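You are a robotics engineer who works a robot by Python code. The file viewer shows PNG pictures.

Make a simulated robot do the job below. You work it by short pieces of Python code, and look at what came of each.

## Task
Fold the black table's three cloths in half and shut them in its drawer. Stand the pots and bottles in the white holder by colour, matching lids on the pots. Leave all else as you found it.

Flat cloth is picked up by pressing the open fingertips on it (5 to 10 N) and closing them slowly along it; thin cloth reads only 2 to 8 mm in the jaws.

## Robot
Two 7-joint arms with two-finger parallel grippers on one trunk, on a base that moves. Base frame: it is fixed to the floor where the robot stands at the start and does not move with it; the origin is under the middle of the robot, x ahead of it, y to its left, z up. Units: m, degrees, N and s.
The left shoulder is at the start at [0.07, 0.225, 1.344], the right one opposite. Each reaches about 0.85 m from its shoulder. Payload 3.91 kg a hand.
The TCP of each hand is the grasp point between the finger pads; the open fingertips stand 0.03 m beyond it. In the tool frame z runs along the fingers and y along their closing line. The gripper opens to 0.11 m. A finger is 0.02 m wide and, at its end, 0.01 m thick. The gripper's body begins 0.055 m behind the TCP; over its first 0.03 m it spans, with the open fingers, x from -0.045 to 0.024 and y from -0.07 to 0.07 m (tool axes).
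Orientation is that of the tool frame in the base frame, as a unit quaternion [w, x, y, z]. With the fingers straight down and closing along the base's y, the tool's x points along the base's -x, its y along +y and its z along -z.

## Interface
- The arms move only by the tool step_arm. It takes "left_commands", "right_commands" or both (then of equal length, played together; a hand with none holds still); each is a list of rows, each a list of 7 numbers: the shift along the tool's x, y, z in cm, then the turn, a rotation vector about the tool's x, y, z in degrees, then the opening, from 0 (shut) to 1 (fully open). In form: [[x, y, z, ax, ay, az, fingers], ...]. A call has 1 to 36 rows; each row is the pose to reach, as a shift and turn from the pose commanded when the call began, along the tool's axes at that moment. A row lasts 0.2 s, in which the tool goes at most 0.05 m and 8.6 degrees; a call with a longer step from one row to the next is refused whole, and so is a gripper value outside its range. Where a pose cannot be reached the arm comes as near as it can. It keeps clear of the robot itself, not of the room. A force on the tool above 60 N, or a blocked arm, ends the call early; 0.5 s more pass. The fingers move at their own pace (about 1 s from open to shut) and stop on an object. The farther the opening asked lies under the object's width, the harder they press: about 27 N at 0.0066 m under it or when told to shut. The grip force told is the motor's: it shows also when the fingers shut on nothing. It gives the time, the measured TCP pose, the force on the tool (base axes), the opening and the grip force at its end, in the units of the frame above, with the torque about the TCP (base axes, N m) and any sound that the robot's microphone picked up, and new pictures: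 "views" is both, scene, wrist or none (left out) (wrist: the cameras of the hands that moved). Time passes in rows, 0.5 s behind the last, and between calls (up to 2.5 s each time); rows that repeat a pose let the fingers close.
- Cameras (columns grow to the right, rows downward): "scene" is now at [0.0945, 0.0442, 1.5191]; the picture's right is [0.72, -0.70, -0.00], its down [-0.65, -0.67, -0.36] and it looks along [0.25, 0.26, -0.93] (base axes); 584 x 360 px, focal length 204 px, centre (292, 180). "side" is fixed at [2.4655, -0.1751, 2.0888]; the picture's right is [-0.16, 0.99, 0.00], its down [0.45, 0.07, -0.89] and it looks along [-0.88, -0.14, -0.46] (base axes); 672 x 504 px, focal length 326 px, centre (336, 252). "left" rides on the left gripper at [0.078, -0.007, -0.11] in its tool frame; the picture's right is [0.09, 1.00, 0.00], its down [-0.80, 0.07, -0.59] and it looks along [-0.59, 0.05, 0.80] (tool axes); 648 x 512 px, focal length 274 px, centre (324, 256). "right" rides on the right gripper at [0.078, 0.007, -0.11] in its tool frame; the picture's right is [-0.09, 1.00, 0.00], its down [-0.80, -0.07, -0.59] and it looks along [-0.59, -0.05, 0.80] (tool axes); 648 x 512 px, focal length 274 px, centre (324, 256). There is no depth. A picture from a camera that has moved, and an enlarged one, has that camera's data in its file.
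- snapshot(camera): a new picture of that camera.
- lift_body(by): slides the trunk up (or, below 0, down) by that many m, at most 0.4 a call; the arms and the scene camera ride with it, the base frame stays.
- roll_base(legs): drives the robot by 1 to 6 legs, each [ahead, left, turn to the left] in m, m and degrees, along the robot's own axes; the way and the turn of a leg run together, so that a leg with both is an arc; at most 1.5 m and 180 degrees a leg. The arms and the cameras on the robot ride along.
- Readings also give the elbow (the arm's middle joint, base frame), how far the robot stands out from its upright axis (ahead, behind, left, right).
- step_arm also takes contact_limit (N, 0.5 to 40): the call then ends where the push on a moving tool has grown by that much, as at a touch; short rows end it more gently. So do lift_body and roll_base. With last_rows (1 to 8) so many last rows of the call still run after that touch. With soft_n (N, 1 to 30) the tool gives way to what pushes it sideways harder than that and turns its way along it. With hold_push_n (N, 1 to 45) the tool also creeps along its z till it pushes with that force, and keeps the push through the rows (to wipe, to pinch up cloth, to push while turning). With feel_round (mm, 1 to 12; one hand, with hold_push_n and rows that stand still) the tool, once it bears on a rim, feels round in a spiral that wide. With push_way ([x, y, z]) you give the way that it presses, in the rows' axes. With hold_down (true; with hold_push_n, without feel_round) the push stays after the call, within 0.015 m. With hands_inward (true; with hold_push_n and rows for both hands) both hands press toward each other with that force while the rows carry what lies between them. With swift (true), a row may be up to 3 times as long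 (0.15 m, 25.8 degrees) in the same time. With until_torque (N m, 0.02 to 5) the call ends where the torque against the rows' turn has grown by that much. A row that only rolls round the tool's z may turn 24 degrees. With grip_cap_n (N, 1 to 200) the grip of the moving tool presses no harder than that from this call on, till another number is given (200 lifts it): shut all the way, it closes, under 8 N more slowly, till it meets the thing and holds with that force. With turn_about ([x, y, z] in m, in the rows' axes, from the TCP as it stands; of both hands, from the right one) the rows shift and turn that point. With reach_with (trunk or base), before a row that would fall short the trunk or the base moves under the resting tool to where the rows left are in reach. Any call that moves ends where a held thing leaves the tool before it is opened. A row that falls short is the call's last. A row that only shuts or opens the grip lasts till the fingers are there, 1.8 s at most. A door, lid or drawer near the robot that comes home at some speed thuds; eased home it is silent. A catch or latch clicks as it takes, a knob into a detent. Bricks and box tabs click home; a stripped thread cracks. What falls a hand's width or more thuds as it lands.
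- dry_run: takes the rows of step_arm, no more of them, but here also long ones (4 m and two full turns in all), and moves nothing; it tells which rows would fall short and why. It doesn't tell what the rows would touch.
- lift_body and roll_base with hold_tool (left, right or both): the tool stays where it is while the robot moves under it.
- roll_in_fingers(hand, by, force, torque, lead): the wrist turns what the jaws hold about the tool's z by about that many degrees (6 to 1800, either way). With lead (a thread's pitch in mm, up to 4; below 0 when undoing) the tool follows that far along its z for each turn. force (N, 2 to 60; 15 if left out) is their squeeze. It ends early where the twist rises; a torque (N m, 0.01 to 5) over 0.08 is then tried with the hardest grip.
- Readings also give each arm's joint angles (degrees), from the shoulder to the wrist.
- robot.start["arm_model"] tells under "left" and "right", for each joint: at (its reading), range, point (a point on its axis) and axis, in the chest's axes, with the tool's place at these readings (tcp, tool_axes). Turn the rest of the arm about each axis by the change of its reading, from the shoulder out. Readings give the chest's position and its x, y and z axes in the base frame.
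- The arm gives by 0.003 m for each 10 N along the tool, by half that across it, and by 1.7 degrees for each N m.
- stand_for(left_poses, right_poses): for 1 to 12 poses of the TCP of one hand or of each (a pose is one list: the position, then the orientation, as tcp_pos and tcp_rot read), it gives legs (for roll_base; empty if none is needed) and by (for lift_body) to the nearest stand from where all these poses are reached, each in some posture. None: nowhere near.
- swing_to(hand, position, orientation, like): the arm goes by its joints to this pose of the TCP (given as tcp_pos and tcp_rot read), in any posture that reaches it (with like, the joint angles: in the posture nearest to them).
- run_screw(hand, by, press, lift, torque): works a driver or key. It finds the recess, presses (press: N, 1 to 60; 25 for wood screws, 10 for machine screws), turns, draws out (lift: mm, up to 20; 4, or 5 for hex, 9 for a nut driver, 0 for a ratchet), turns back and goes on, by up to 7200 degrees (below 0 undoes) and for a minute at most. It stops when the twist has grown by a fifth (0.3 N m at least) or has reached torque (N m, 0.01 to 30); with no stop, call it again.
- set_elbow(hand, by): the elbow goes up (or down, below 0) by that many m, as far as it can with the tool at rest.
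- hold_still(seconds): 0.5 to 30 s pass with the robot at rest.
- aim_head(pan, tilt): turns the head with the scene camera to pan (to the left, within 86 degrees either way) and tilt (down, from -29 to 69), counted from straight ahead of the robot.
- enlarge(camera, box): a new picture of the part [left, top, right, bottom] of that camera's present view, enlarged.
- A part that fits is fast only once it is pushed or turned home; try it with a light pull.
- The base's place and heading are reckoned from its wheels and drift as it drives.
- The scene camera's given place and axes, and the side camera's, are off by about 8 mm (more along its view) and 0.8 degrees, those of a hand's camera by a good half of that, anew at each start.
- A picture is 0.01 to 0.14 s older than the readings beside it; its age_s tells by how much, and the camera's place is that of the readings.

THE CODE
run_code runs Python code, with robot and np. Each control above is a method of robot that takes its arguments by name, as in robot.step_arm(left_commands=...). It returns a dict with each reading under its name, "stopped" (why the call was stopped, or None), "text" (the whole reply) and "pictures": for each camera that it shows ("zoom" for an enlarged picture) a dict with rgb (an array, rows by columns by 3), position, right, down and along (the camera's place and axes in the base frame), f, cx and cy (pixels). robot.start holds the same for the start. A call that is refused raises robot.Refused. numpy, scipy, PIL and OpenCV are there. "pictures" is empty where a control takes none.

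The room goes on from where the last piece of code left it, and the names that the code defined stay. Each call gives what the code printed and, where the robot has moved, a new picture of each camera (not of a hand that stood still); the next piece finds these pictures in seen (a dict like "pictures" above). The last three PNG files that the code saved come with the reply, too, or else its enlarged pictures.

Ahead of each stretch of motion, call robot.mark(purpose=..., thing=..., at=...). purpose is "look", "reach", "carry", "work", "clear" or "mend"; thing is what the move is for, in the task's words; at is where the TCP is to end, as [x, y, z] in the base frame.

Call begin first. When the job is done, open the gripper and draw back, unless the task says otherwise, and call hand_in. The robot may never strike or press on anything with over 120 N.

Request:
begin()

```text
The code runs in /workdir/runs/start0.
time_s: 0.0
left_tcp_pos: [0.2965, 0.3301, 0.8313]
left_tcp_rot: [-0.001, 0.0, 1.0, 0.0]
left_contact_force: [0.0, 0.0, 0.0]
left_moment: [0.0, 0.0, 0.0]
left_width: 0.1099
left_grasp_force: 0.1
left_joint angles: [-20.6, -10.5, 31.0, 110.2, -36.1, -86.7, 3.5]
left_elbow: [-0.018, 0.18, 1.06]
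right_tcp_pos: [0.3057, 0.0337, 0.9013]
right_tcp_rot: [-0.001, 0.002, 1.0, -0.001]
right_contact_force: [0.0, 0.0, 0.0]
right_moment: [0.0, 0.0, 0.0]
right_width: 0.1099
right_grasp_force: 0.1
right_joint angles: [-2.2, 5.2, -50.5, 106.3, 8.3, -101.0, 42.8]
right_elbow: [0.071, -0.237, 1.044]
trunk travel left (down, up): [-0.839, 0.101]
robot x, y, heading: [0.001, -0.0006, -0.1]
stands out: [0.36, 0.26, 0.4, 0.31]
chest position: [0.0023, 0.0012, 1.3437]
chest axes: [[1.0, 0.0, -0.0017], [0.0, 1.0, -0.0009], [0.0017, 0.0009, 1.0]]
head pan, tilt: [45.7, 68.6]
at 0 s; pictures: scene, right, left, side
```

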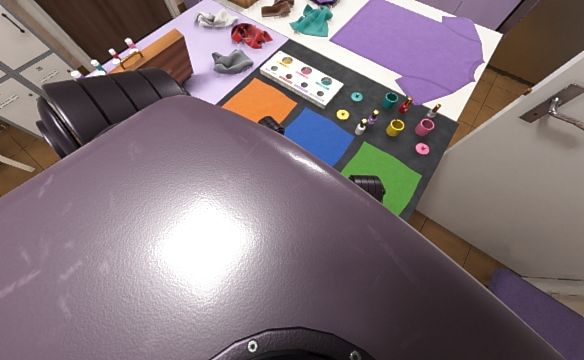

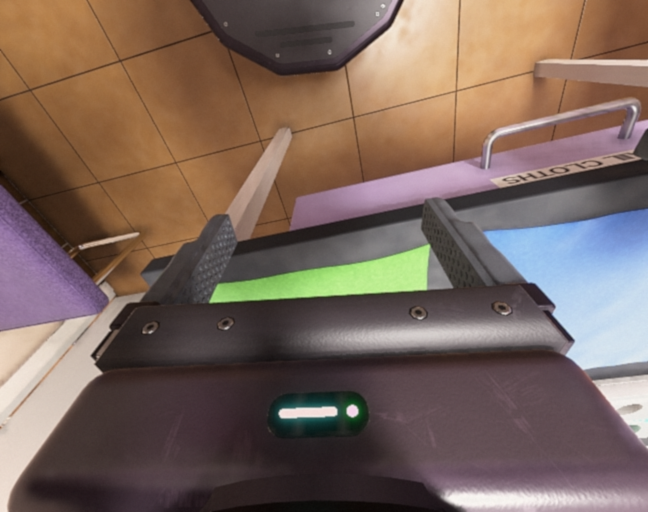

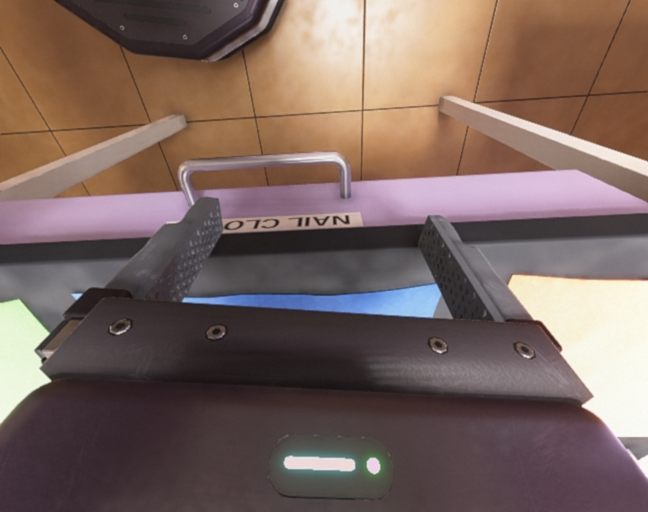

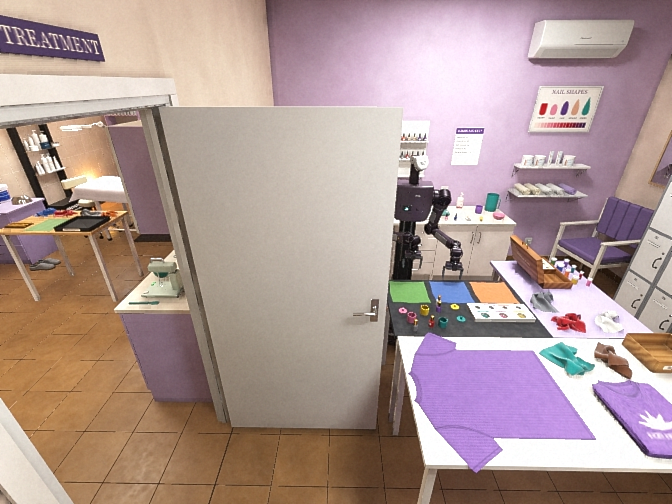

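```python
import numpy as np, cv2
from PIL import Image
print(robot.start.keys())
print(robot.start['text'][:3000])
for k,v in robot.start['pictures'].items():
    print(k,{a:(b if a!='rgb' else b.shape) for a,b in v.items()})
print(robot.start['arm_model'])
r=robot.enlarge(camera='scene',box=[200,30,470,210]); 
r=robot.enlarge(camera='side',box=[380,260,560,350]); 
```

```text
dict_keys(['stopped', 'text', 'time_s', 'left_tcp_pos', 'left_tcp_rot', 'left_contact_force', 'left_moment', 'left_width', 'left_grasp_force', 'left_joint angles', 'left_elbow', 'right_tcp_pos', 'right_tcp_rot', 'right_contact_force', 'right_moment', 'right_width', 'right_grasp_force', 'right_joint angles', 'right_elbow', 'trunk travel left (down, up)', 'robot x, y, heading', 'stands out', 'chest position', 'chest axes', 'head pan, tilt', 'pictures', 'arm_model'])
time_s: 0.0
left_tcp_pos: [0.2965, 0.3301, 0.8313]
left_tcp_rot: [-0.001, 0.0, 1.0, 0.0]
left_contact_force: [0.0, 0.0, 0.0]
left_moment: [0.0, 0.0, 0.0]
left_width: 0.1099
left_grasp_force: 0.1
left_joint angles: [-20.6, -10.5, 31.0, 110.2, -36.1, -86.7, 3.5]
left_elbow: [-0.018, 0.18, 1.06]
right_tcp_pos: [0.3057, 0.0337, 0.9013]
right_tcp_rot: [-0.001, 0.002, 1.0, -0.001]
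right_contact_force: [0.0, 0.0, 0.0]
right_moment: [0.0, 0.0, 0.0]
right_width: 0.1099
right_grasp_force: 0.1
right_joint angles: [-2.2, 5.2, -50.5, 106.3, 8.3, -101.0, 42.8]
right_elbow: [0.071, -0.237, 1.044]
trunk travel left (down, up): [-0.839, 0.101]
robot x, y, heading: [0.001, -0.0006, -0.1]
stands out: [0.36, 0.26, 0.4, 0.31]
chest position: [0.0023, 0.0012, 1.3437]
chest axes: [[1.0, 0.0, -0.0017], [0.0, 1.0, -0.0009], [0.0017, 0.0009, 1.0]]
head pan, tilt: [45.7, 68.6]
scene {'position': array([0.0945, 0.0442, 1.5191]), 'right': array([ 7.159e-01, -6.983e-01, -6.000e-04]), 'down': array([-0.6507, -0.6668, -0.3632]), 'along': array([ 0.2532,  0.2604, -0.9317]), 'f': 204.5, 'cx': 292.0, 'cy': 180.0, 'age_s': 0.041, 'rgb': (360, 584, 3)}
right {'position': array([0.2284, 0.0404, 1.0119]), 'right': array([ 0.0925,  0.9958, -0.0028]), 'down': array([ 0.8029, -0.0729,  0.5916]), 'along': array([ 0.5888, -0.0569, -0.8062]), 'f': 274.5, 'cx': 324.0, 'cy': 256.0, 'age_s': 0.024, 'rgb': (512, 648, 3)}
left {'position': array([0.2189, 0.3234, 0.9411]), 'right': array([-8.620e-02,  9.963e-01, -9.000e-04]), 'down': array([0.803 , 0.07  , 0.5918]), 'along': array([ 0.5897,  0.0503, -0.8061]), 'f': 274.5, 'cx': 324.0, 'cy': 256.0, 'age_s': 0.043, 'rgb': (512, 648, 3)}
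side {'position': array([ 2.4655, -0.1751,  2.0888]), 'right': array([-0.1612,  0.9869,  0.    ]), 'down': array([ 0.4519,  0.0738, -0.889 ]), 'along': array([-0.8774, -0.1433, -0.4579]), 'f': 326.3, 'cx': 336.0, 'cy': 252.0, 'age_s': 0.031, 'rgb': (504, 672, 3)}
{'left': {'at': [-20.58, -10.53, 31.02, 110.24, -36.06, -86.65, 3.48], 'range': [[-66.0, 170.0], [-23.0, 147.0], [-147.0, 147.0], [2.0, 144.0], [-84.0, 84.0], [-115.0, 115.0], [-172.0, 172.0]], 'point': [[0.0677, 0.1538, 0.0004], [0.0677, 0.2238, 0.0005], [0.0367, 0.2075, -0.0824], [-0.0201, 0.1794, -0.2836], [0.2185, 0.333, -0.3164], [0.2933, 0.3285, -0.3206], [0.2934, 0.3285, -0.3756]], 'axis': [[0.0, -1.0, -0.0009], [0.9368, 0.0003, -0.3499], [0.344, 0.1819, 0.9212], [0.5376, -0.8425, -0.0343], [0.0564, -0.0047, 0.9984], [-0.0607, -0.9982, -0.0013], [-0.0019, -0.0012, 1.0]], 'slides': [False, False, False, False, False, False, False], 'tcp': [0.2936, 0.3287, -0.5106], 'tool_axes': [[-1.0, 0.0, -0.0019], [0.0, 1.0, 0.0012], [0.0019, 0.0012, -1.0]]}, 'right': {'at': [-2.21, 5.21, -50.52, 106.32, 8.26, -101.05, 42.76], 'range': [[-66.0, 170.0], [-23.0, 147.0], [-147.0, 147.0], [2.0, 144.0], [-84.0, 84.0], [-115.0, 115.0], [-172.0, 172.0]], 'point': [[0.0677, -0.1562, 0.0002], [0.0677, -0.2262, 0.0001], [0.0644, -0.2343, -0.0895], [0.0693, -0.2378, -0.3003], [0.2482, -0.0177, -0.2656], [0.3023, 0.0321, -0.2512], [0.3024, 0.0321, -0.3062]], 'axis': [[0.0, -1.0, -0.0009], [-0.9993, 0.0, 0.0369], [-0.0367, -0.0899, -0.9953], [0.7735, -0.6332, 0.0286], [0.1425, 0.1297, -0.9813], [0.6768, -0.7362, 0.001], [0.0015, 0.0001, -1.0]], 'slides': [False, False, False, False, False, False, False], 'tcp': [0.3026, 0.0321, -0.4412], 'tool_axes': [[-1.0, 0.003, -0.0015], [0.003, 1.0, 0.0001], [0.0015, 0.0001, -1.0]]}}
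at 0 s; pictures: 002_zoom.png, 003_zoom.png
```

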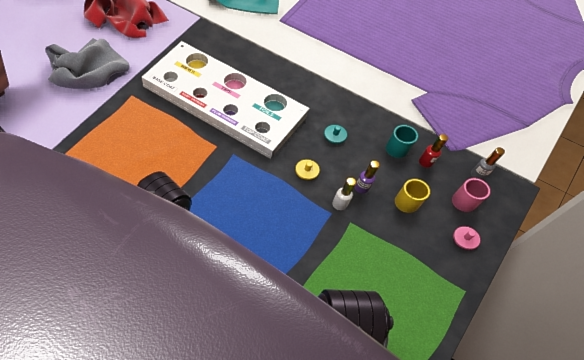

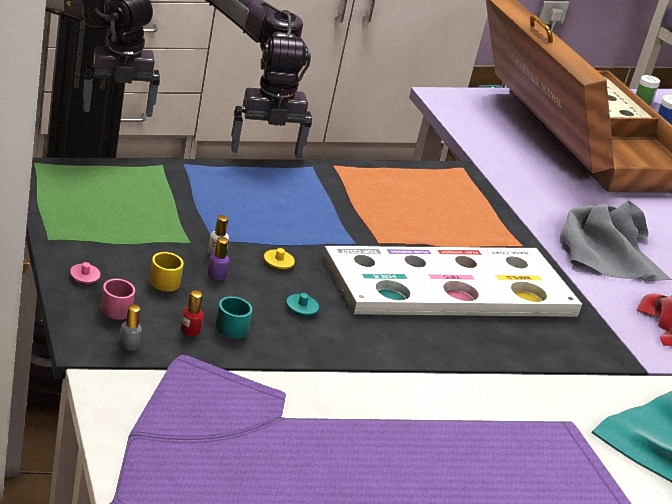

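```python
Z={}
Z['s_hold']=robot.enlarge(camera='scene',box=[255,35,352,115])['pictures']['zoom']
Z['s_obj']=robot.enlarge(camera='scene',box=[330,80,450,160])['pictures']['zoom']
Z['d_obj']=robot.enlarge(camera='side',box=[385,290,477,342])['pictures']['zoom']
for k,v in Z.items(): print(k,{a:(b if a!='rgb' else b.shape) for a,b in v.items()})
```

```text
s_hold {'position': array([0.0945, 0.0442, 1.5191]), 'right': array([ 7.159e-01, -6.983e-01, -6.000e-04]), 'down': array([-0.6507, -0.6668, -0.3632]), 'along': array([ 0.2532,  0.2604, -0.9317]), 'f': 920.0, 'cx': 240.2, 'cy': 652.5, 'age_s': 0.041, 'rgb': (360, 584, 3)}
s_obj {'position': array([0.0945, 0.0442, 1.5191]), 'right': array([ 7.159e-01, -6.983e-01, -6.000e-04]), 'down': array([-0.6507, -0.6668, -0.3632]), 'along': array([ 0.2532,  0.2604, -0.9317]), 'f': 920.0, 'cx': -149.0, 'cy': 450.0, 'age_s': 0.041, 'rgb': (360, 584, 3)}
d_obj {'position': array([ 2.4655, -0.1751,  2.0888]), 'right': array([-0.1612,  0.9869,  0.    ]), 'down': array([ 0.4519,  0.0738, -0.889 ]), 'along': array([-0.8774, -0.1433, -0.4579]), 'f': 2383.7, 'cx': -357.9, 'cy': -215.5, 'age_s': 0.031, 'rgb': (504, 672, 3)}
at 0 s; pictures: 004_zoom.png, 005_zoom.png, 006_zoom.png
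```

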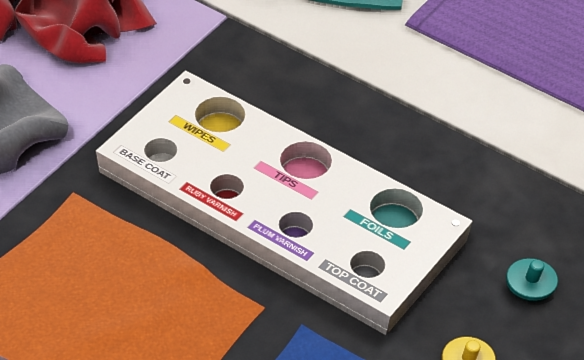

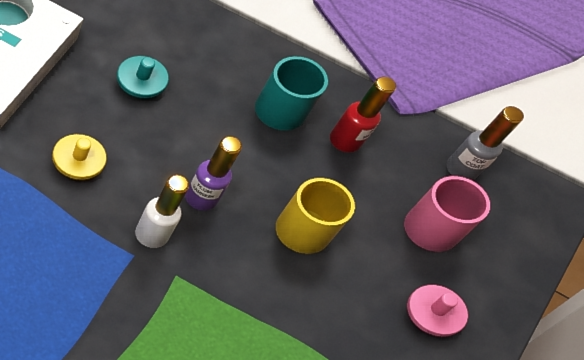

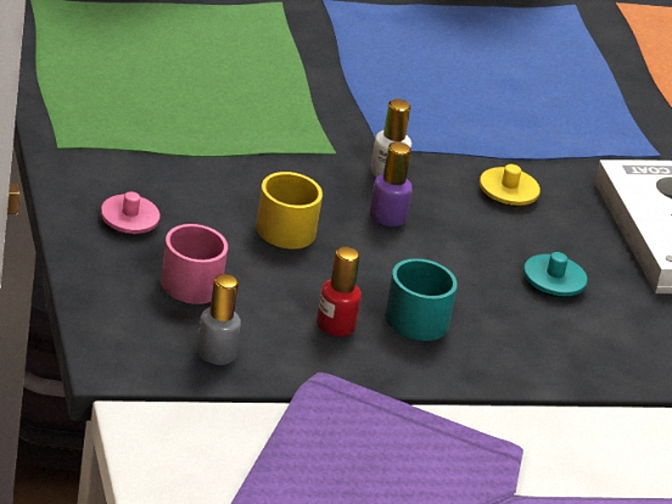

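```python
import os, pickle
from scipy.spatial.transform import Rotation as Rot
def ray(p,u,v):
    d=p['along']+p['right']*(u-p['cx'])/p['f']+p['down']*(v-p['cy'])/p['f']
    return np.array(p['position'],float), d/np.linalg.norm(d)
def onz(p,u,v,z):
    o,d=ray(p,u,v); return o+d*(z-o[2])/d[2]
def proj(p,X):
    X=np.asarray(X,float); d=X-p['position']; zz=d@p['along']
    return np.stack([p['cx']+p['f']*(d@p['right'])/zz, p['cy']+p['f']*(d@p['down'])/zz],-1)
def tri(obs):
    A=np.zeros((3,3));b=np.zeros(3)
    for p,u,v in obs:
        o,d=ray(p,u,v); M=np.eye(3)-np.outer(d,d); A+=M;b+=M@o
    X=np.linalg.solve(A,b)
    res=[np.linalg.norm(np.cross(X-ray(p,u,v)[0],ray(p,u,v)[1])) for p,u,v in obs]
    return X,np.round(res,4)
np.set_printoptions(precision=4,suppress=True,linewidth=160)
S=robot.start['pictures']
for nm,a,b in [('teal lid',(146,64),(558,258)),('yel lid',(82,143),(512,168)),('pink lid',(447,298),(132,197)),('white top',(177,183),(399,104)),('purple top',(231,144),(398,148)),('red top',(385,84),(347,253)),('grey top',(513,114),(225,281)),('teal pot',(301,77),(423,277)),('yel pot',(328,200),(291,190)),('pink pot',(461,199),(196,243)),('blue c',(133,257),(415,156)),('green c',(176,276),(334,153))]:
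    print(nm,tri([(Z['s_obj'],*a),(Z['d_obj'],*b)]))
Z['d_hold']=robot.enlarge(camera='side',box=[455,270,567,354])['pictures']['zoom']
Z['d_hand']=robot.enlarge(camera='side',box=[380,230,492,314])['pictures']['zoom']
Z['s_cl']=robot.enlarge(camera='scene',box=[215,70,435,220])['pictures']['zoom']
```

```text
teal lid (array([0.7696, 0.3259, 0.8225]), array([0.0009, 0.0009]))
yel lid (array([0.6502, 0.3064, 0.8258]), array([0.0008, 0.0008]))
pink lid (array([ 0.7488, -0.0233,  0.8268]), array([0.0026, 0.0026]))
white top (array([0.6375, 0.2046, 0.8738]), array([0.0008, 0.0008]))
purple top (array([0.7038, 0.1971, 0.8729]), array([0.0014, 0.0014]))
red top (array([0.8563, 0.1409, 0.8718]), array([0.0022, 0.0022]))
grey top (array([0.9085, 0.0425, 0.8718]), array([0.0029, 0.0029]))
teal pot (array([0.8407, 0.2055, 0.8435]), array([0.0015, 0.0015]))
yel pot (array([0.7419, 0.1074, 0.8455]), array([0.001, 0.001]))
pink pot (array([0.8274, 0.0253, 0.8445]), array([0.0021, 0.0021]))
blue c (array([0.6109, 0.2164, 0.7982]), array([0.015, 0.015]))
green c (array([0.6176, 0.1598, 0.8012]), array([0.0006, 0.0006]))
at 0 s; pictures: 007_zoom.png, 008_zoom.png, 009_zoom.png
```

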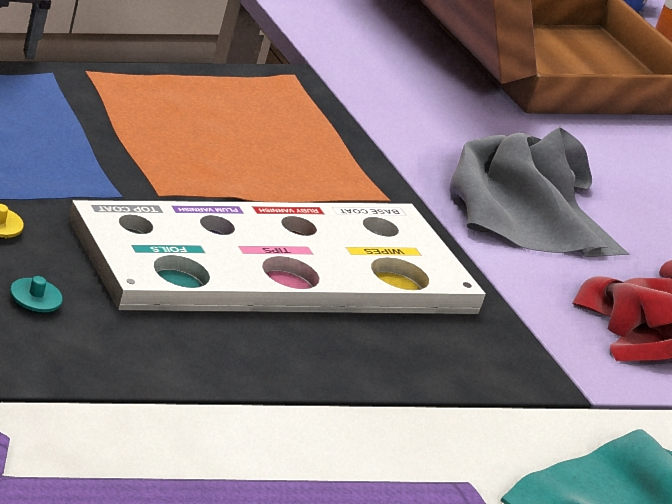

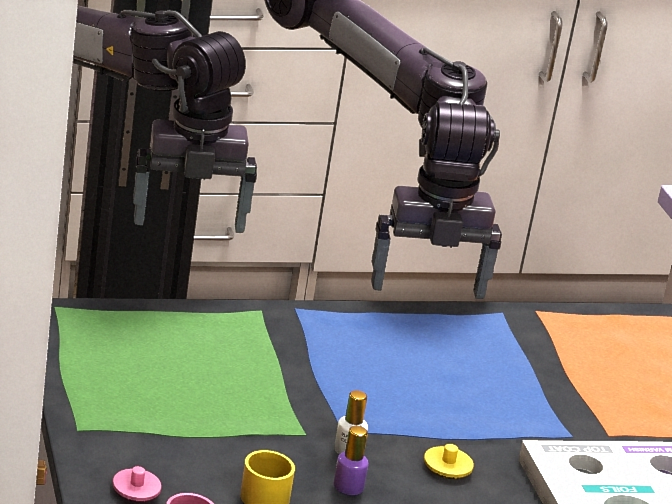

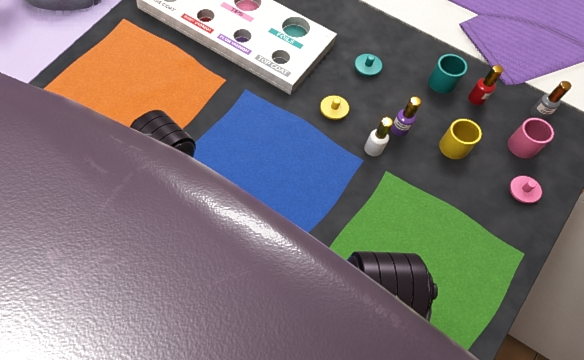

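```python
p=Z['d_hand']
for X in [(0.2965,0.3301-0.06,0.8013),(0.2965,0.3301+0.06,0.8013),(0.3057,0.0337-0.06,0.8713),(0.3057,0.0337+0.06,0.8713)]:
    print(proj(p,X))
L=robot.snapshot(camera='left')['pictures']['left']; R=robot.snapshot(camera='right')['pictures']['right']
def show(p,name,box=None,s=2,marks=None):
    im=p['rgb']
    if box is None: box=[0,0,im.shape[1],im.shape[0]]
    x0,y0,x1,y1=box
    c=cv2.resize(np.ascontiguousarray(im[y0:y1,x0:x1]),None,fx=s,fy=s,interpolation=cv2.INTER_CUBIC)
    if marks is not None:
        for u,v in marks:
            cv2.drawMarker(c,(int(round((u-x0)*s)),int(round((v-y0)*s))),(255,0,0),cv2.MARKER_CROSS,10,1)
    Image.fromarray(c).save(name)
show(L,'L.png',[0,80,648,400],2); show(R,'R.png',[100,40,648,400],2); show(p,'D.png',[0,130,672,470],2)
```

```text
[372.0606 291.0309]
[472.7474 299.355 ]
[134.6669 226.4904]
[233.5647 234.3466]
at 0 s; pictures: L.png, R.png, D.png
```

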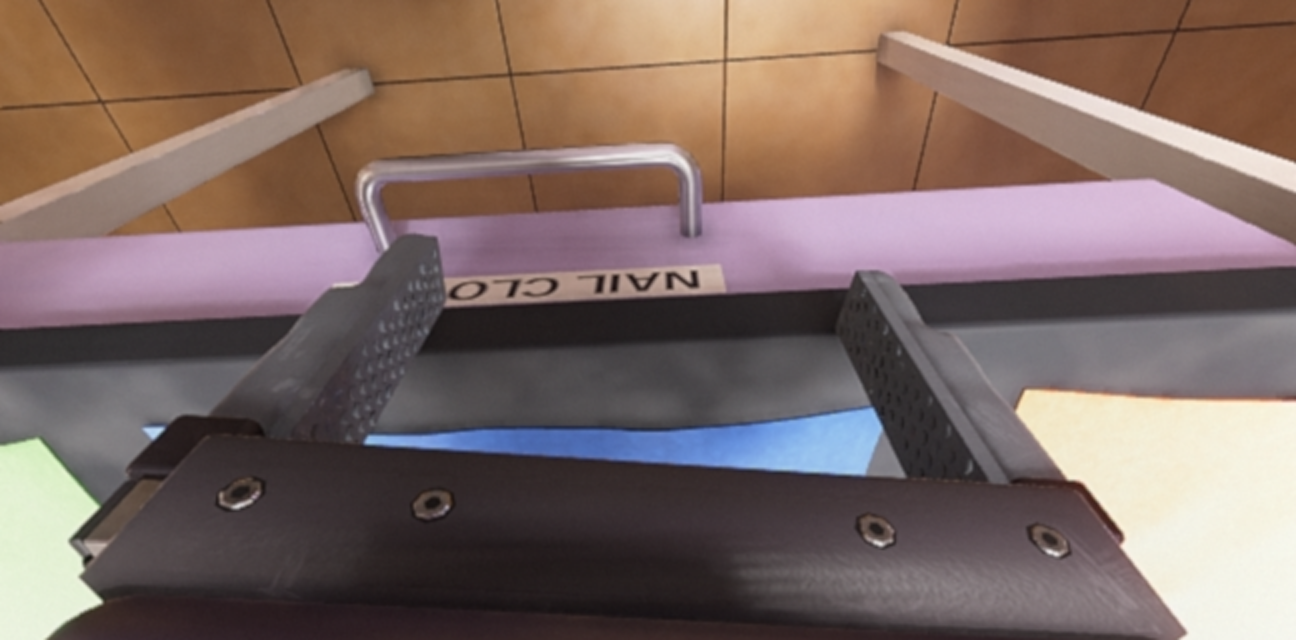

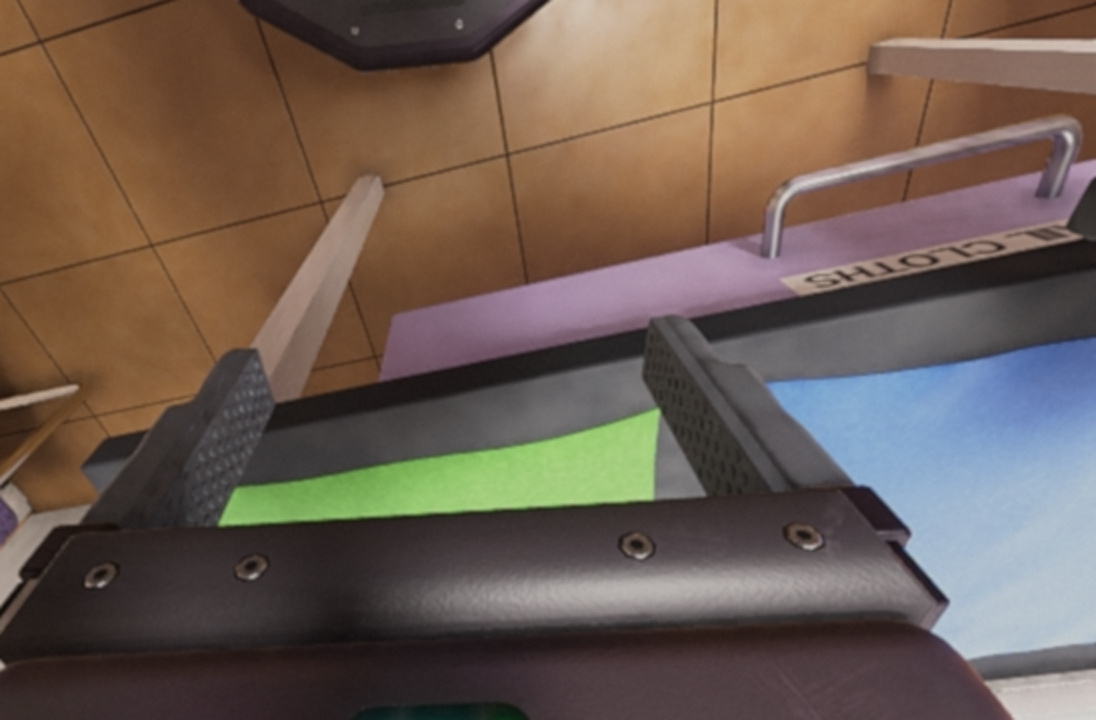

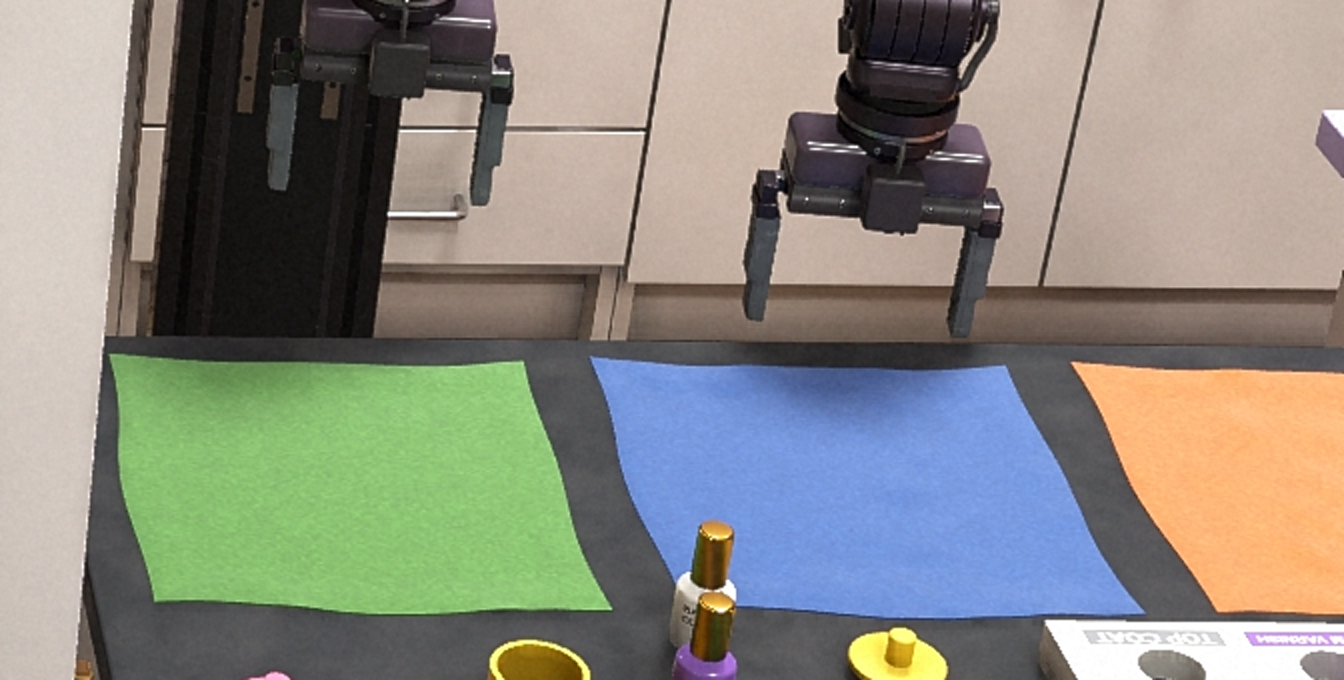

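```python
def shifted(p,du,dv):
    q=dict(p); q['cx']=p['cx']+du*p['f']; q['cy']=p['cy']+dv*p['f']; return q
sd=lambda p: shifted(p,6.3/1958,-2.3/1958)
D=sd(Z['d_hand'])
print('green NL',tri([(L,19,299),(R,430,244)]),tri([(L,19,299),(R,430,244),(D,262,311)]),tri([(R,430,244),(D,262,311)]))
print('blue NR',tri([(L,71.5,293.5),(D,295.5,308)]))
print('orange NR',tri([(L,512.5,274.5),(D,535.5,311)]))
print('post L',tri([(L,346,197.5),(R,625,138)]))
print('bar L corner',tri([(L,341,161),(R,633,103)]))
print('bar R corner',tri([(L,187,168),(R,493,134)]))
print('leg foot',tri([(L,439.5,97),(R,535,62)]),tri([(L,185,115),(R,290,129)]))
for nm,a,b in [('teal lid',(146,64),(558,258)),('yel lid',(82,143),(512,168)),('pink lid',(447,298),(132,197)),('white top',(177,183),(399,104)),('purple top',(231,144),(398,148)),('red top',(385,84),(347,253)),('grey top',(513,114),(225,281)),('teal pot',(301,77),(423,277)),('yel pot',(328,200),(291,190)),('pink pot',(461,199),(196,243)),('green c',(176,276),(334,153))]:
    print(nm,tri([(Z['s_obj'],*a),(sd(Z['d_obj']),*b)]))
# fingertips in hand cams
for p,t in [(L,robot.start['left_tcp_pos']),(R,robot.start['right_tcp_pos'])]:
    t=np.array(t)
    print([proj(p,t+[dx,dy,-0.03]) for dx in(-.01,.01) for dy in (-.055,.055)])
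```

```text
green NL (array([0.3749, 0.1227, 0.8045]), array([0.0002, 0.0002])) (array([0.3753, 0.1229, 0.8039]), array([0.0008, 0.0002, 0.0007])) (array([0.3758, 0.1233, 0.8035]), array([0.0001, 0.0001]))
blue NR (array([0.3648, 0.1634, 0.8054]), array([0.0004, 0.0004]))
orange NR (array([0.3223, 0.4526, 0.8048]), array([0.0016, 0.0016]))
post L (array([0.3281, 0.3537, 0.6984]), array([0.0019, 0.0019]))
bar L corner (array([0.2945, 0.3448, 0.6974]), array([0.0016, 0.0016]))
bar R corner (array([0.3106, 0.2105, 0.7018]), array([0.0014, 0.0014]))
leg foot (array([ 0.3003,  0.6867, -0.0315]), array([0.0067, 0.0067])) (array([ 0.4165, -0.0988, -0.0138]), array([0.0074, 0.0074]))
teal lid (array([0.7703, 0.3231, 0.8206]), array([0.0041, 0.0041]))
yel lid (array([0.6509, 0.3035, 0.8238]), array([0.0042, 0.0042]))
pink lid (array([ 0.7508, -0.0266,  0.8244]), array([0.0057, 0.0057]))
white top (array([0.6385, 0.2017, 0.8716]), array([0.0042, 0.0042]))
purple top (array([0.7049, 0.1942, 0.8708]), array([0.0048, 0.0048]))
red top (array([0.8577, 0.1381, 0.8699]), array([0.0053, 0.0053]))
grey top (array([0.9104, 0.0396, 0.8699]), array([0.0059, 0.0059]))
teal pot (array([0.8418, 0.2028, 0.8415]), array([0.0047, 0.0047]))
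yel pot (array([0.7434, 0.1044, 0.8433]), array([0.0043, 0.0043]))
pink pot (array([0.8294, 0.0223, 0.8424]), array([0.0052, 0.0052]))
green c (array([0.6188, 0.1568, 0.7988]), array([0.0041, 0.0041]))
[array([225.588, 197.797]), array([422.3488, 213.4445]), array([229.8335, 229.2625]), array([412.5959, 242.7682])]
[array([227.8357, 212.7682]), array([423.9773, 196.3147]), array([237.5838, 241.9901]), array([419.8447, 227.8616])]
at 0 s; pictures: none, as the robot has not moved
```

```python
def ortho(p,z,x0,x1,y0,y1,res=0.001,grid=0.05):
    xs=np.arange(x1,x0,-res); ys=np.arange(y1,y0,-res)
    Xg,Yg=np.meshgrid(xs,ys,indexing='ij')
    P=np.stack([Xg,Yg,np.full_like(Xg,z)],-1)
    uv=proj(p,P).astype(np.float32)
    im=cv2.remap(np.ascontiguousarray(p['rgb']),uv[...,0]-0.5,uv[...,1]-0.5,cv2.INTER_CUBIC)
    if grid:
        ov=im.copy()
        for x in np.arange(np.ceil(x0/grid)*grid,x1,grid):
            r=int(round((x1-x)/res)); cv2.line(ov,(0,r),(im.shape[1],r),(255,255,0),1); cv2.putText(im,'%.2f'%x,(2,r-2),0,0.4,(255,0,0),1);cv2.putText(ov,'%.2f'%x,(2,r-2),0,0.4,(255,0,0),1)
        for y in np.arange(np.ceil(y0/grid)*grid,y1,grid):
            c=int(round((y1-y)/res)); cv2.line(ov,(c,0),(c,im.shape[0]),(255,255,0),1); cv2.putText(im,'%.2f'%y,(c+2,12),0,0.4,(255,0,0),1);cv2.putText(ov,'%.2f'%y,(c+2,12),0,0.4,(255,0,0),1)
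        im=cv2.addWeighted(im,0.7,ov,0.3,0)
    return im
Z['d_all']=robot.enlarge(camera='side',box=[380,250,560,385])['pictures']['zoom']
Z['s_all']=robot.enlarge(camera='scene',box=[200,30,480,220])['pictures']['zoom']
Image.fromarray(ortho(sd(Z['d_all']),0.803,0.2,1.05,-0.25,0.95)).save('o1.png')
Image.fromarray(ortho(Z['s_all'],0.803,0.2,1.05,-0.25,0.95)).save('o2.png')
Image.fromarray(ortho(L,0.803,0.2,1.05,-0.25,0.95)//2+ortho(R,0.803,0.2,1.05,-0.25,0.95)//2).save('o3.png')
```

```text
at 0 s; pictures: o1.png, o2.png, o3.png
```

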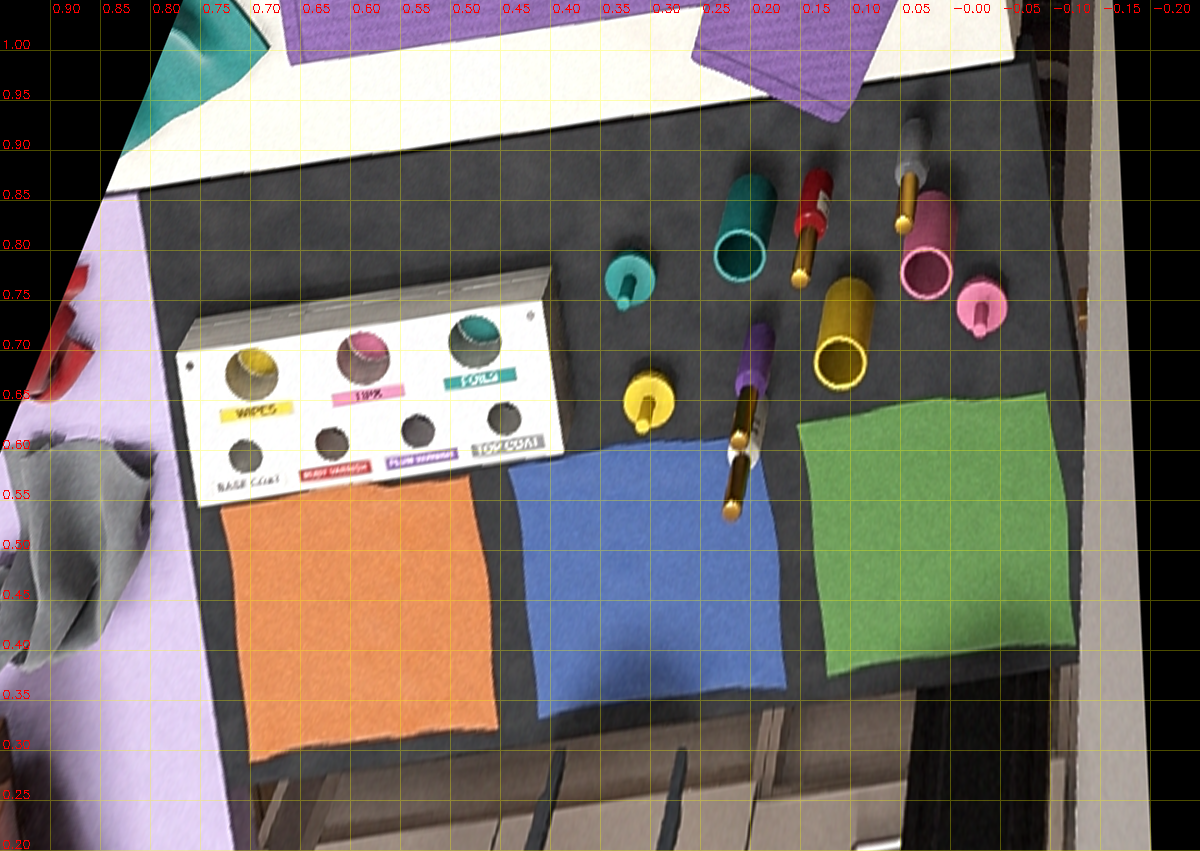

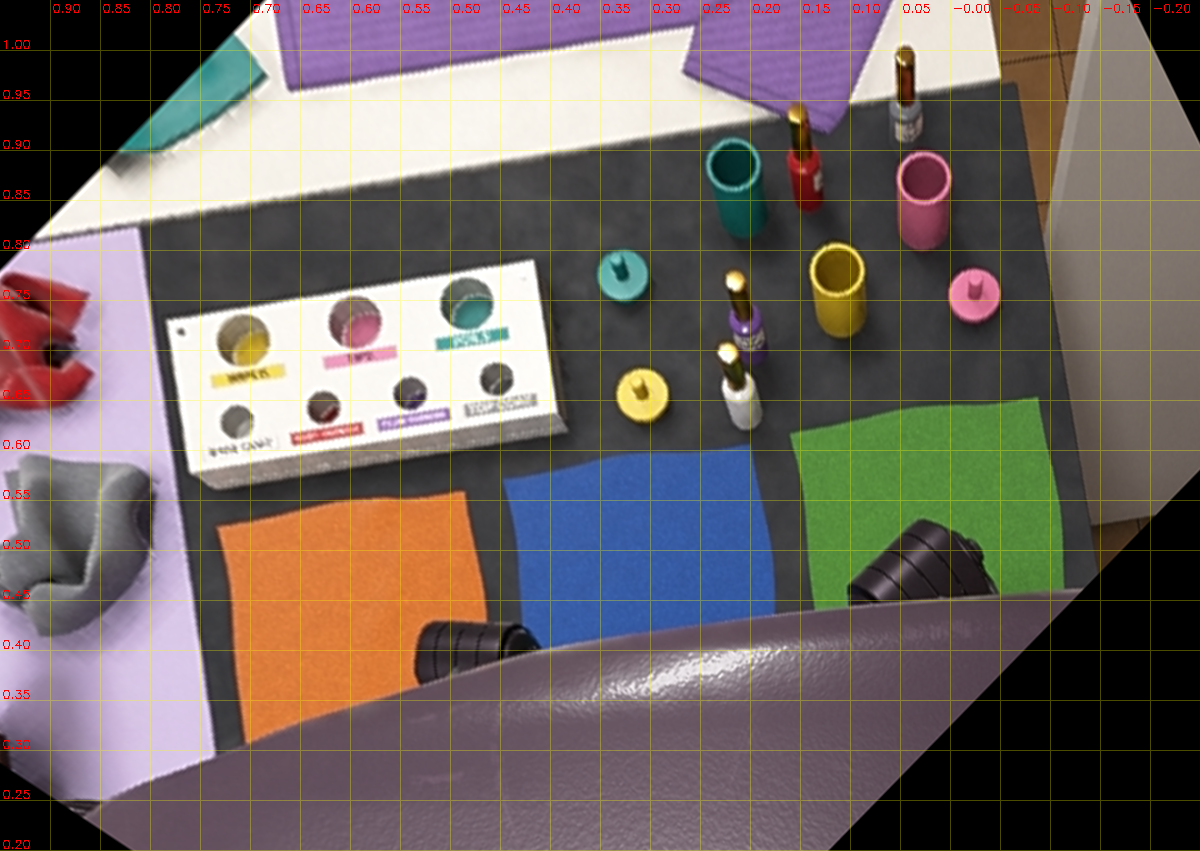

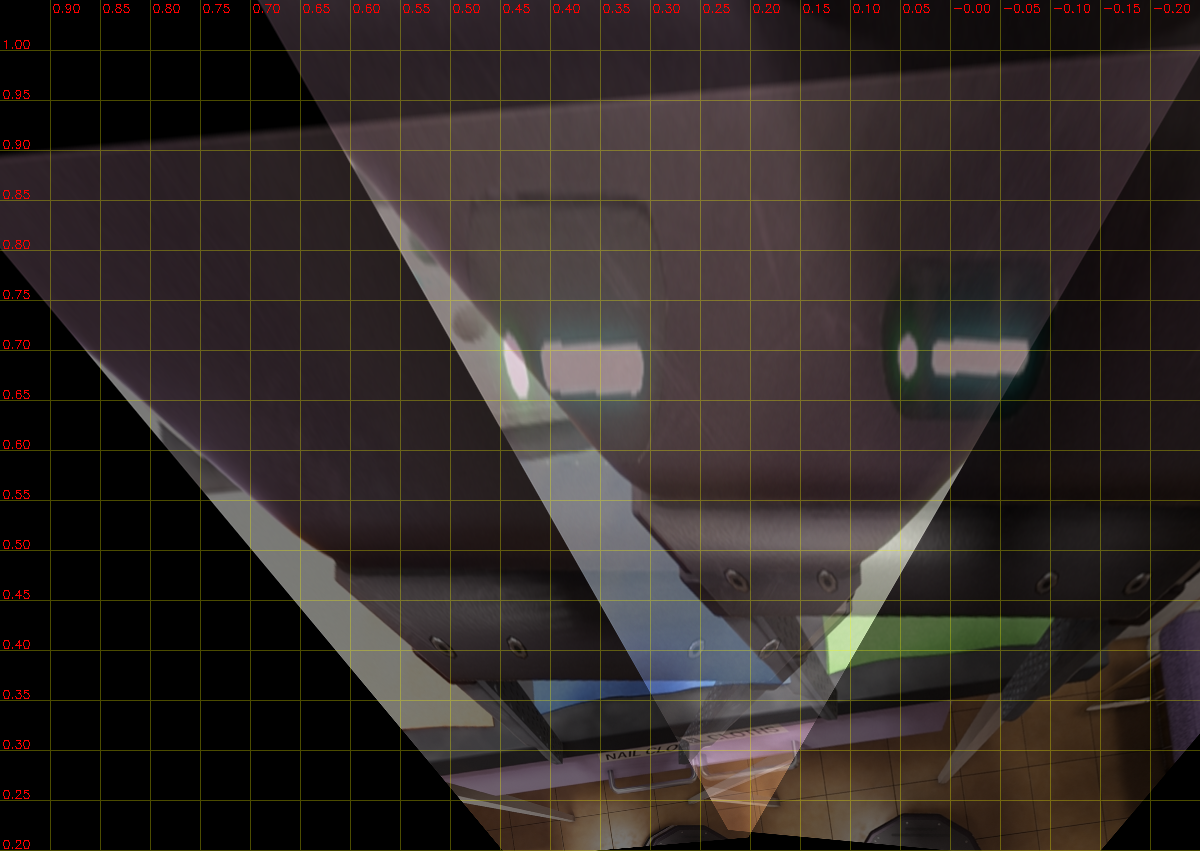

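```python
Z['d_w']=robot.enlarge(camera='side',box=[370,140,650,350])['pictures']['zoom']
Z['s_l']=robot.enlarge(camera='scene',box=[0,0,290,180])['pictures']['zoom']
Z['s_r']=robot.enlarge(camera='scene',box=[350,30,584,360])['pictures']['zoom']
```

```text
at 0 s; pictures: 014_zoom.png, 015_zoom.png, 016_zoom.png
```

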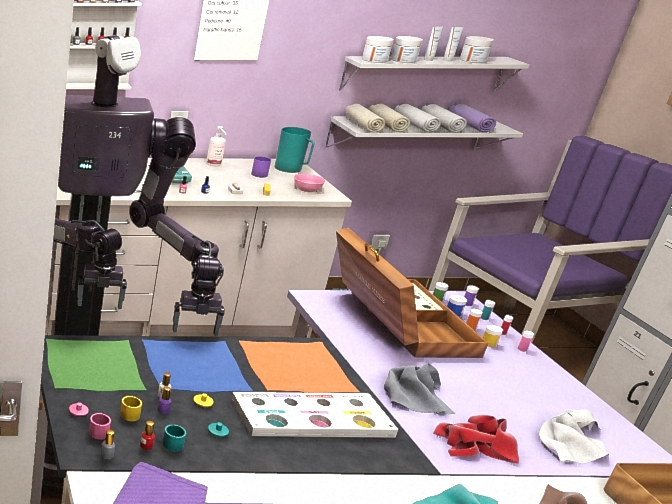

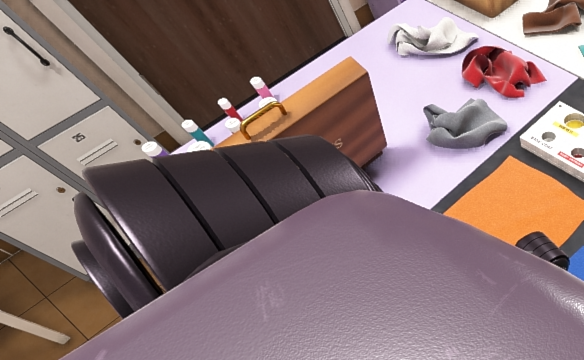

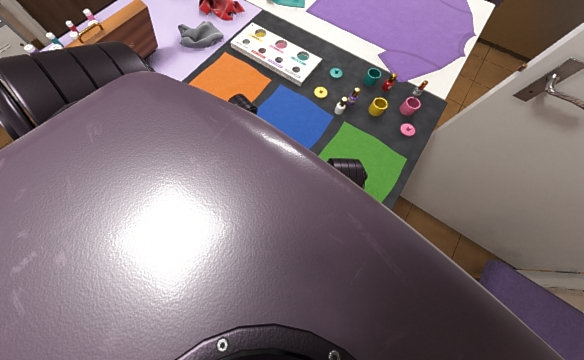

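```python
TH=np.radians(8.2)
A_=np.array([np.cos(TH),np.sin(TH),0]); L_=np.array([-np.sin(TH),np.cos(TH),0]); U_=np.array([0,0,1.])
def T(a,l,z): return a*A_+l*L_+z*U_
def toT(X): X=np.asarray(X,float); return np.stack([X@A_,X@L_,X[...,2]],-1)
W=sd(Z['d_w'])
print('lilac near corner',toT(onz(W,289,291,0.803)), 'far',toT(onz(W,440,473,0.803)))
print('case lid top far corner',toT(tri([(W,412,282),(Z['s_l'],352,58)])[0]),tri([(W,412,282),(Z['s_l'],352,58)])[1])
print('case lid near corner',[toT(onz(W,337,232,z)) for z in (0.98,1.0,1.02)])
print('counter floor',toT(onz(W,300,326,0.08)),toT(onz(W,150,324,0.08)),toT(onz(W,350,204,0.9)),toT(onz(W,100,203,0.9)))
sd0=sd(S['side'])
print('door bottom',toT(onz(sd0,377,430,0)),toT(onz(sd0,232,427,0)),toT(onz(S['scene'],415,212,0)),toT(onz(S['scene'],500,270,0)))
print('base front', [onz(L,u,v,0.2) for u,v in[(130,52),(210,60),(265,32)]],[onz(R,u,v,0.2) for u,v in[(280,74),(345,69),(220,42),(398,12)]])
# column
for uv in [(55,320),(98,320),(68,200),(108,200)]:
    o,d=ray(W,*uv); print(uv,[ (o+d*(x-o[0])/d[0]).round(3) for x in (0,-0.1,-0.2)])
print('handle',toT([0.2945,0.3448,0.6974]),toT([0.3106,0.2105,0.7018]),toT([0.3281,0.3537,0.6984]))
print('drawer front bottom corners',toT(tri([(L,577,170),(L,577,170.1)])[0]) if 0 else '')
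def onplane(p,u,v,n,c):
    o,d=ray(p,u,v); return o+d*(c-o@n)/(d@n)
for a in (0.37,0.375,0.38):
    print(a,toT(onplane(L,577,170,A_,a)),toT(onplane(R,297,197,A_,a)))
for v in (227,236,245): print('table edge',toT(onz(L,324,v+0,0.803)))
print(toT(onplane(L,324,227,A_,0.364)))
```

```text
lilac near corner [0.0671 0.6793 0.803 ] far [0.9607 0.6817 0.803 ]
case lid top far corner [0.4512 0.8171 1.0436] [0.0025 0.0025]
case lid near corner [array([-0.0295,  0.8414,  0.98  ]), array([0.0146, 0.8167, 1.    ]), array([0.0587, 0.7921, 1.02  ])]
counter floor [-0.8977  1.2691  0.08  ] [-0.9027  0.5394  0.08  ] [-0.4735  1.111   0.9   ] [-0.4653  0.1285  0.9   ]
door bottom [ 0.9971 -0.2806  0.    ] [ 0.9939 -1.2704  0.    ] [ 0.9269 -0.4986  0.    ] [ 0.9092 -1.1309 -0.    ]
base front [array([ 0.251 , -0.0967,  0.2   ]), array([0.2504, 0.0739, 0.2   ]), array([0.1918, 0.1963, 0.2   ])] [array([ 0.2566, -0.0736,  0.2   ]), array([0.2612, 0.0867, 0.2   ]), array([ 0.1821, -0.2015,  0.2   ]), array([0.1675, 0.2087, 0.2   ])]
(55, 320) [array([ 0.   , -0.089,  0.632]), array([-0.1  , -0.085,  0.573]), array([-0.2  , -0.082,  0.514])]
(98, 320) [array([0.   , 0.061, 0.646]), array([-0.1  ,  0.071,  0.588]), array([-0.2  ,  0.081,  0.529])]
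(68, 200) [array([ 0.   , -0.082,  1.097]), array([-0.1  , -0.079,  1.057]), array([-0.2  , -0.075,  1.017])]
(108, 200) [array([0.   , 0.047, 1.106]), array([-0.1  ,  0.056,  1.066]), array([-0.2  ,  0.065,  1.026])]
handle [0.3407 0.2993 0.6974] [0.3374 0.164  0.7018] [0.3752 0.3033 0.6984]
drawer front bottom corners 
0.37 [0.37   0.5356 0.669 ] [ 0.37   -0.0632  0.6754]
0.375 [0.375  0.5471 0.6563] [ 0.375  -0.0658  0.6632]
0.38 [0.38   0.5587 0.6437] [ 0.38   -0.0683  0.651 ]
table edge [0.3432 0.2842 0.803 ]
table edge [0.3493 0.2838 0.803 ]
table edge [0.3558 0.2835 0.803 ]
[0.364  0.283  0.7673]
at 0 s; pictures: none, as the robot has not moved
```

```python
ST={'r':robot.start}
def q2R(q): return Rot.from_quat([q[1],q[2],q[3],q[0]]).as_matrix()
def R2q(Rm):
    q=Rot.from_matrix(Rm).as_quat(); return [float(q[3]),float(q[0]),float(q[1]),float(q[2])]
def pose(h,r=None):
    r=r or ST['r']; return np.array(r[h+'_tcp_pos'],float),q2R(r[h+'_tcp_rot'])
CMD={h:pose(h) for h in('left','right')}
def row(ref,P,Rm,g):
    p0,R0=ref
    return [float(x) for x in list(100*R0.T@(np.asarray(P)-p0))+list(np.degrees(Rot.from_matrix(R0.T@Rm).as_rotvec()))+[g]]
def down(xdir_deg):
    # fingers down, tool x (camera side) pointing to this azimuth in the base frame
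    t=np.radians(xdir_deg); x=np.array([np.cos(t),np.sin(t),0]); z=np.array([0,0,-1.]); return np.stack([x,np.cross(z,x),z],1)
for x in (0.2,0.12,0.06,0.0,-0.06):
    r=robot.dry_run(right_commands=[row(CMD['right'],[0.25,-0.05,0.72],down(180),1),row(CMD['right'],[x,-0.03,0.68],down(180),1)])
    print(x,r['text'])
print(r.keys())
```

```text
0.2 every row is in reach
0.12 every row is in reach
0.06 every row is in reach
0.0 right hand would fall short: row 2 (row 2: the arm would meet the robot's body; short by 0.05 m and 0.0 degrees; no clear posture reaches the last pose from here; it does with the base 0.0 m ahead and 0.1 to the left; it does with the tool turned by [-21.0, 21.0, 0.0] degrees about the base axes; with reach_with the robot looks for a place from which the rows are in reach)
-0.06 right hand would fall short: row 2 (row 2: the arm would meet the robot's body; short by 0.11 m and 0.0 degrees; no clear posture reaches the last pose from here; it does with the base 0.2 m ahead and 0.0 to the left; with reach_with the robot looks for a place from which the rows are in reach)
dict_keys(['stopped', 'text', 'right hand would fall short', 'pictures'])
at 0 s; pictures: scene, side
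```

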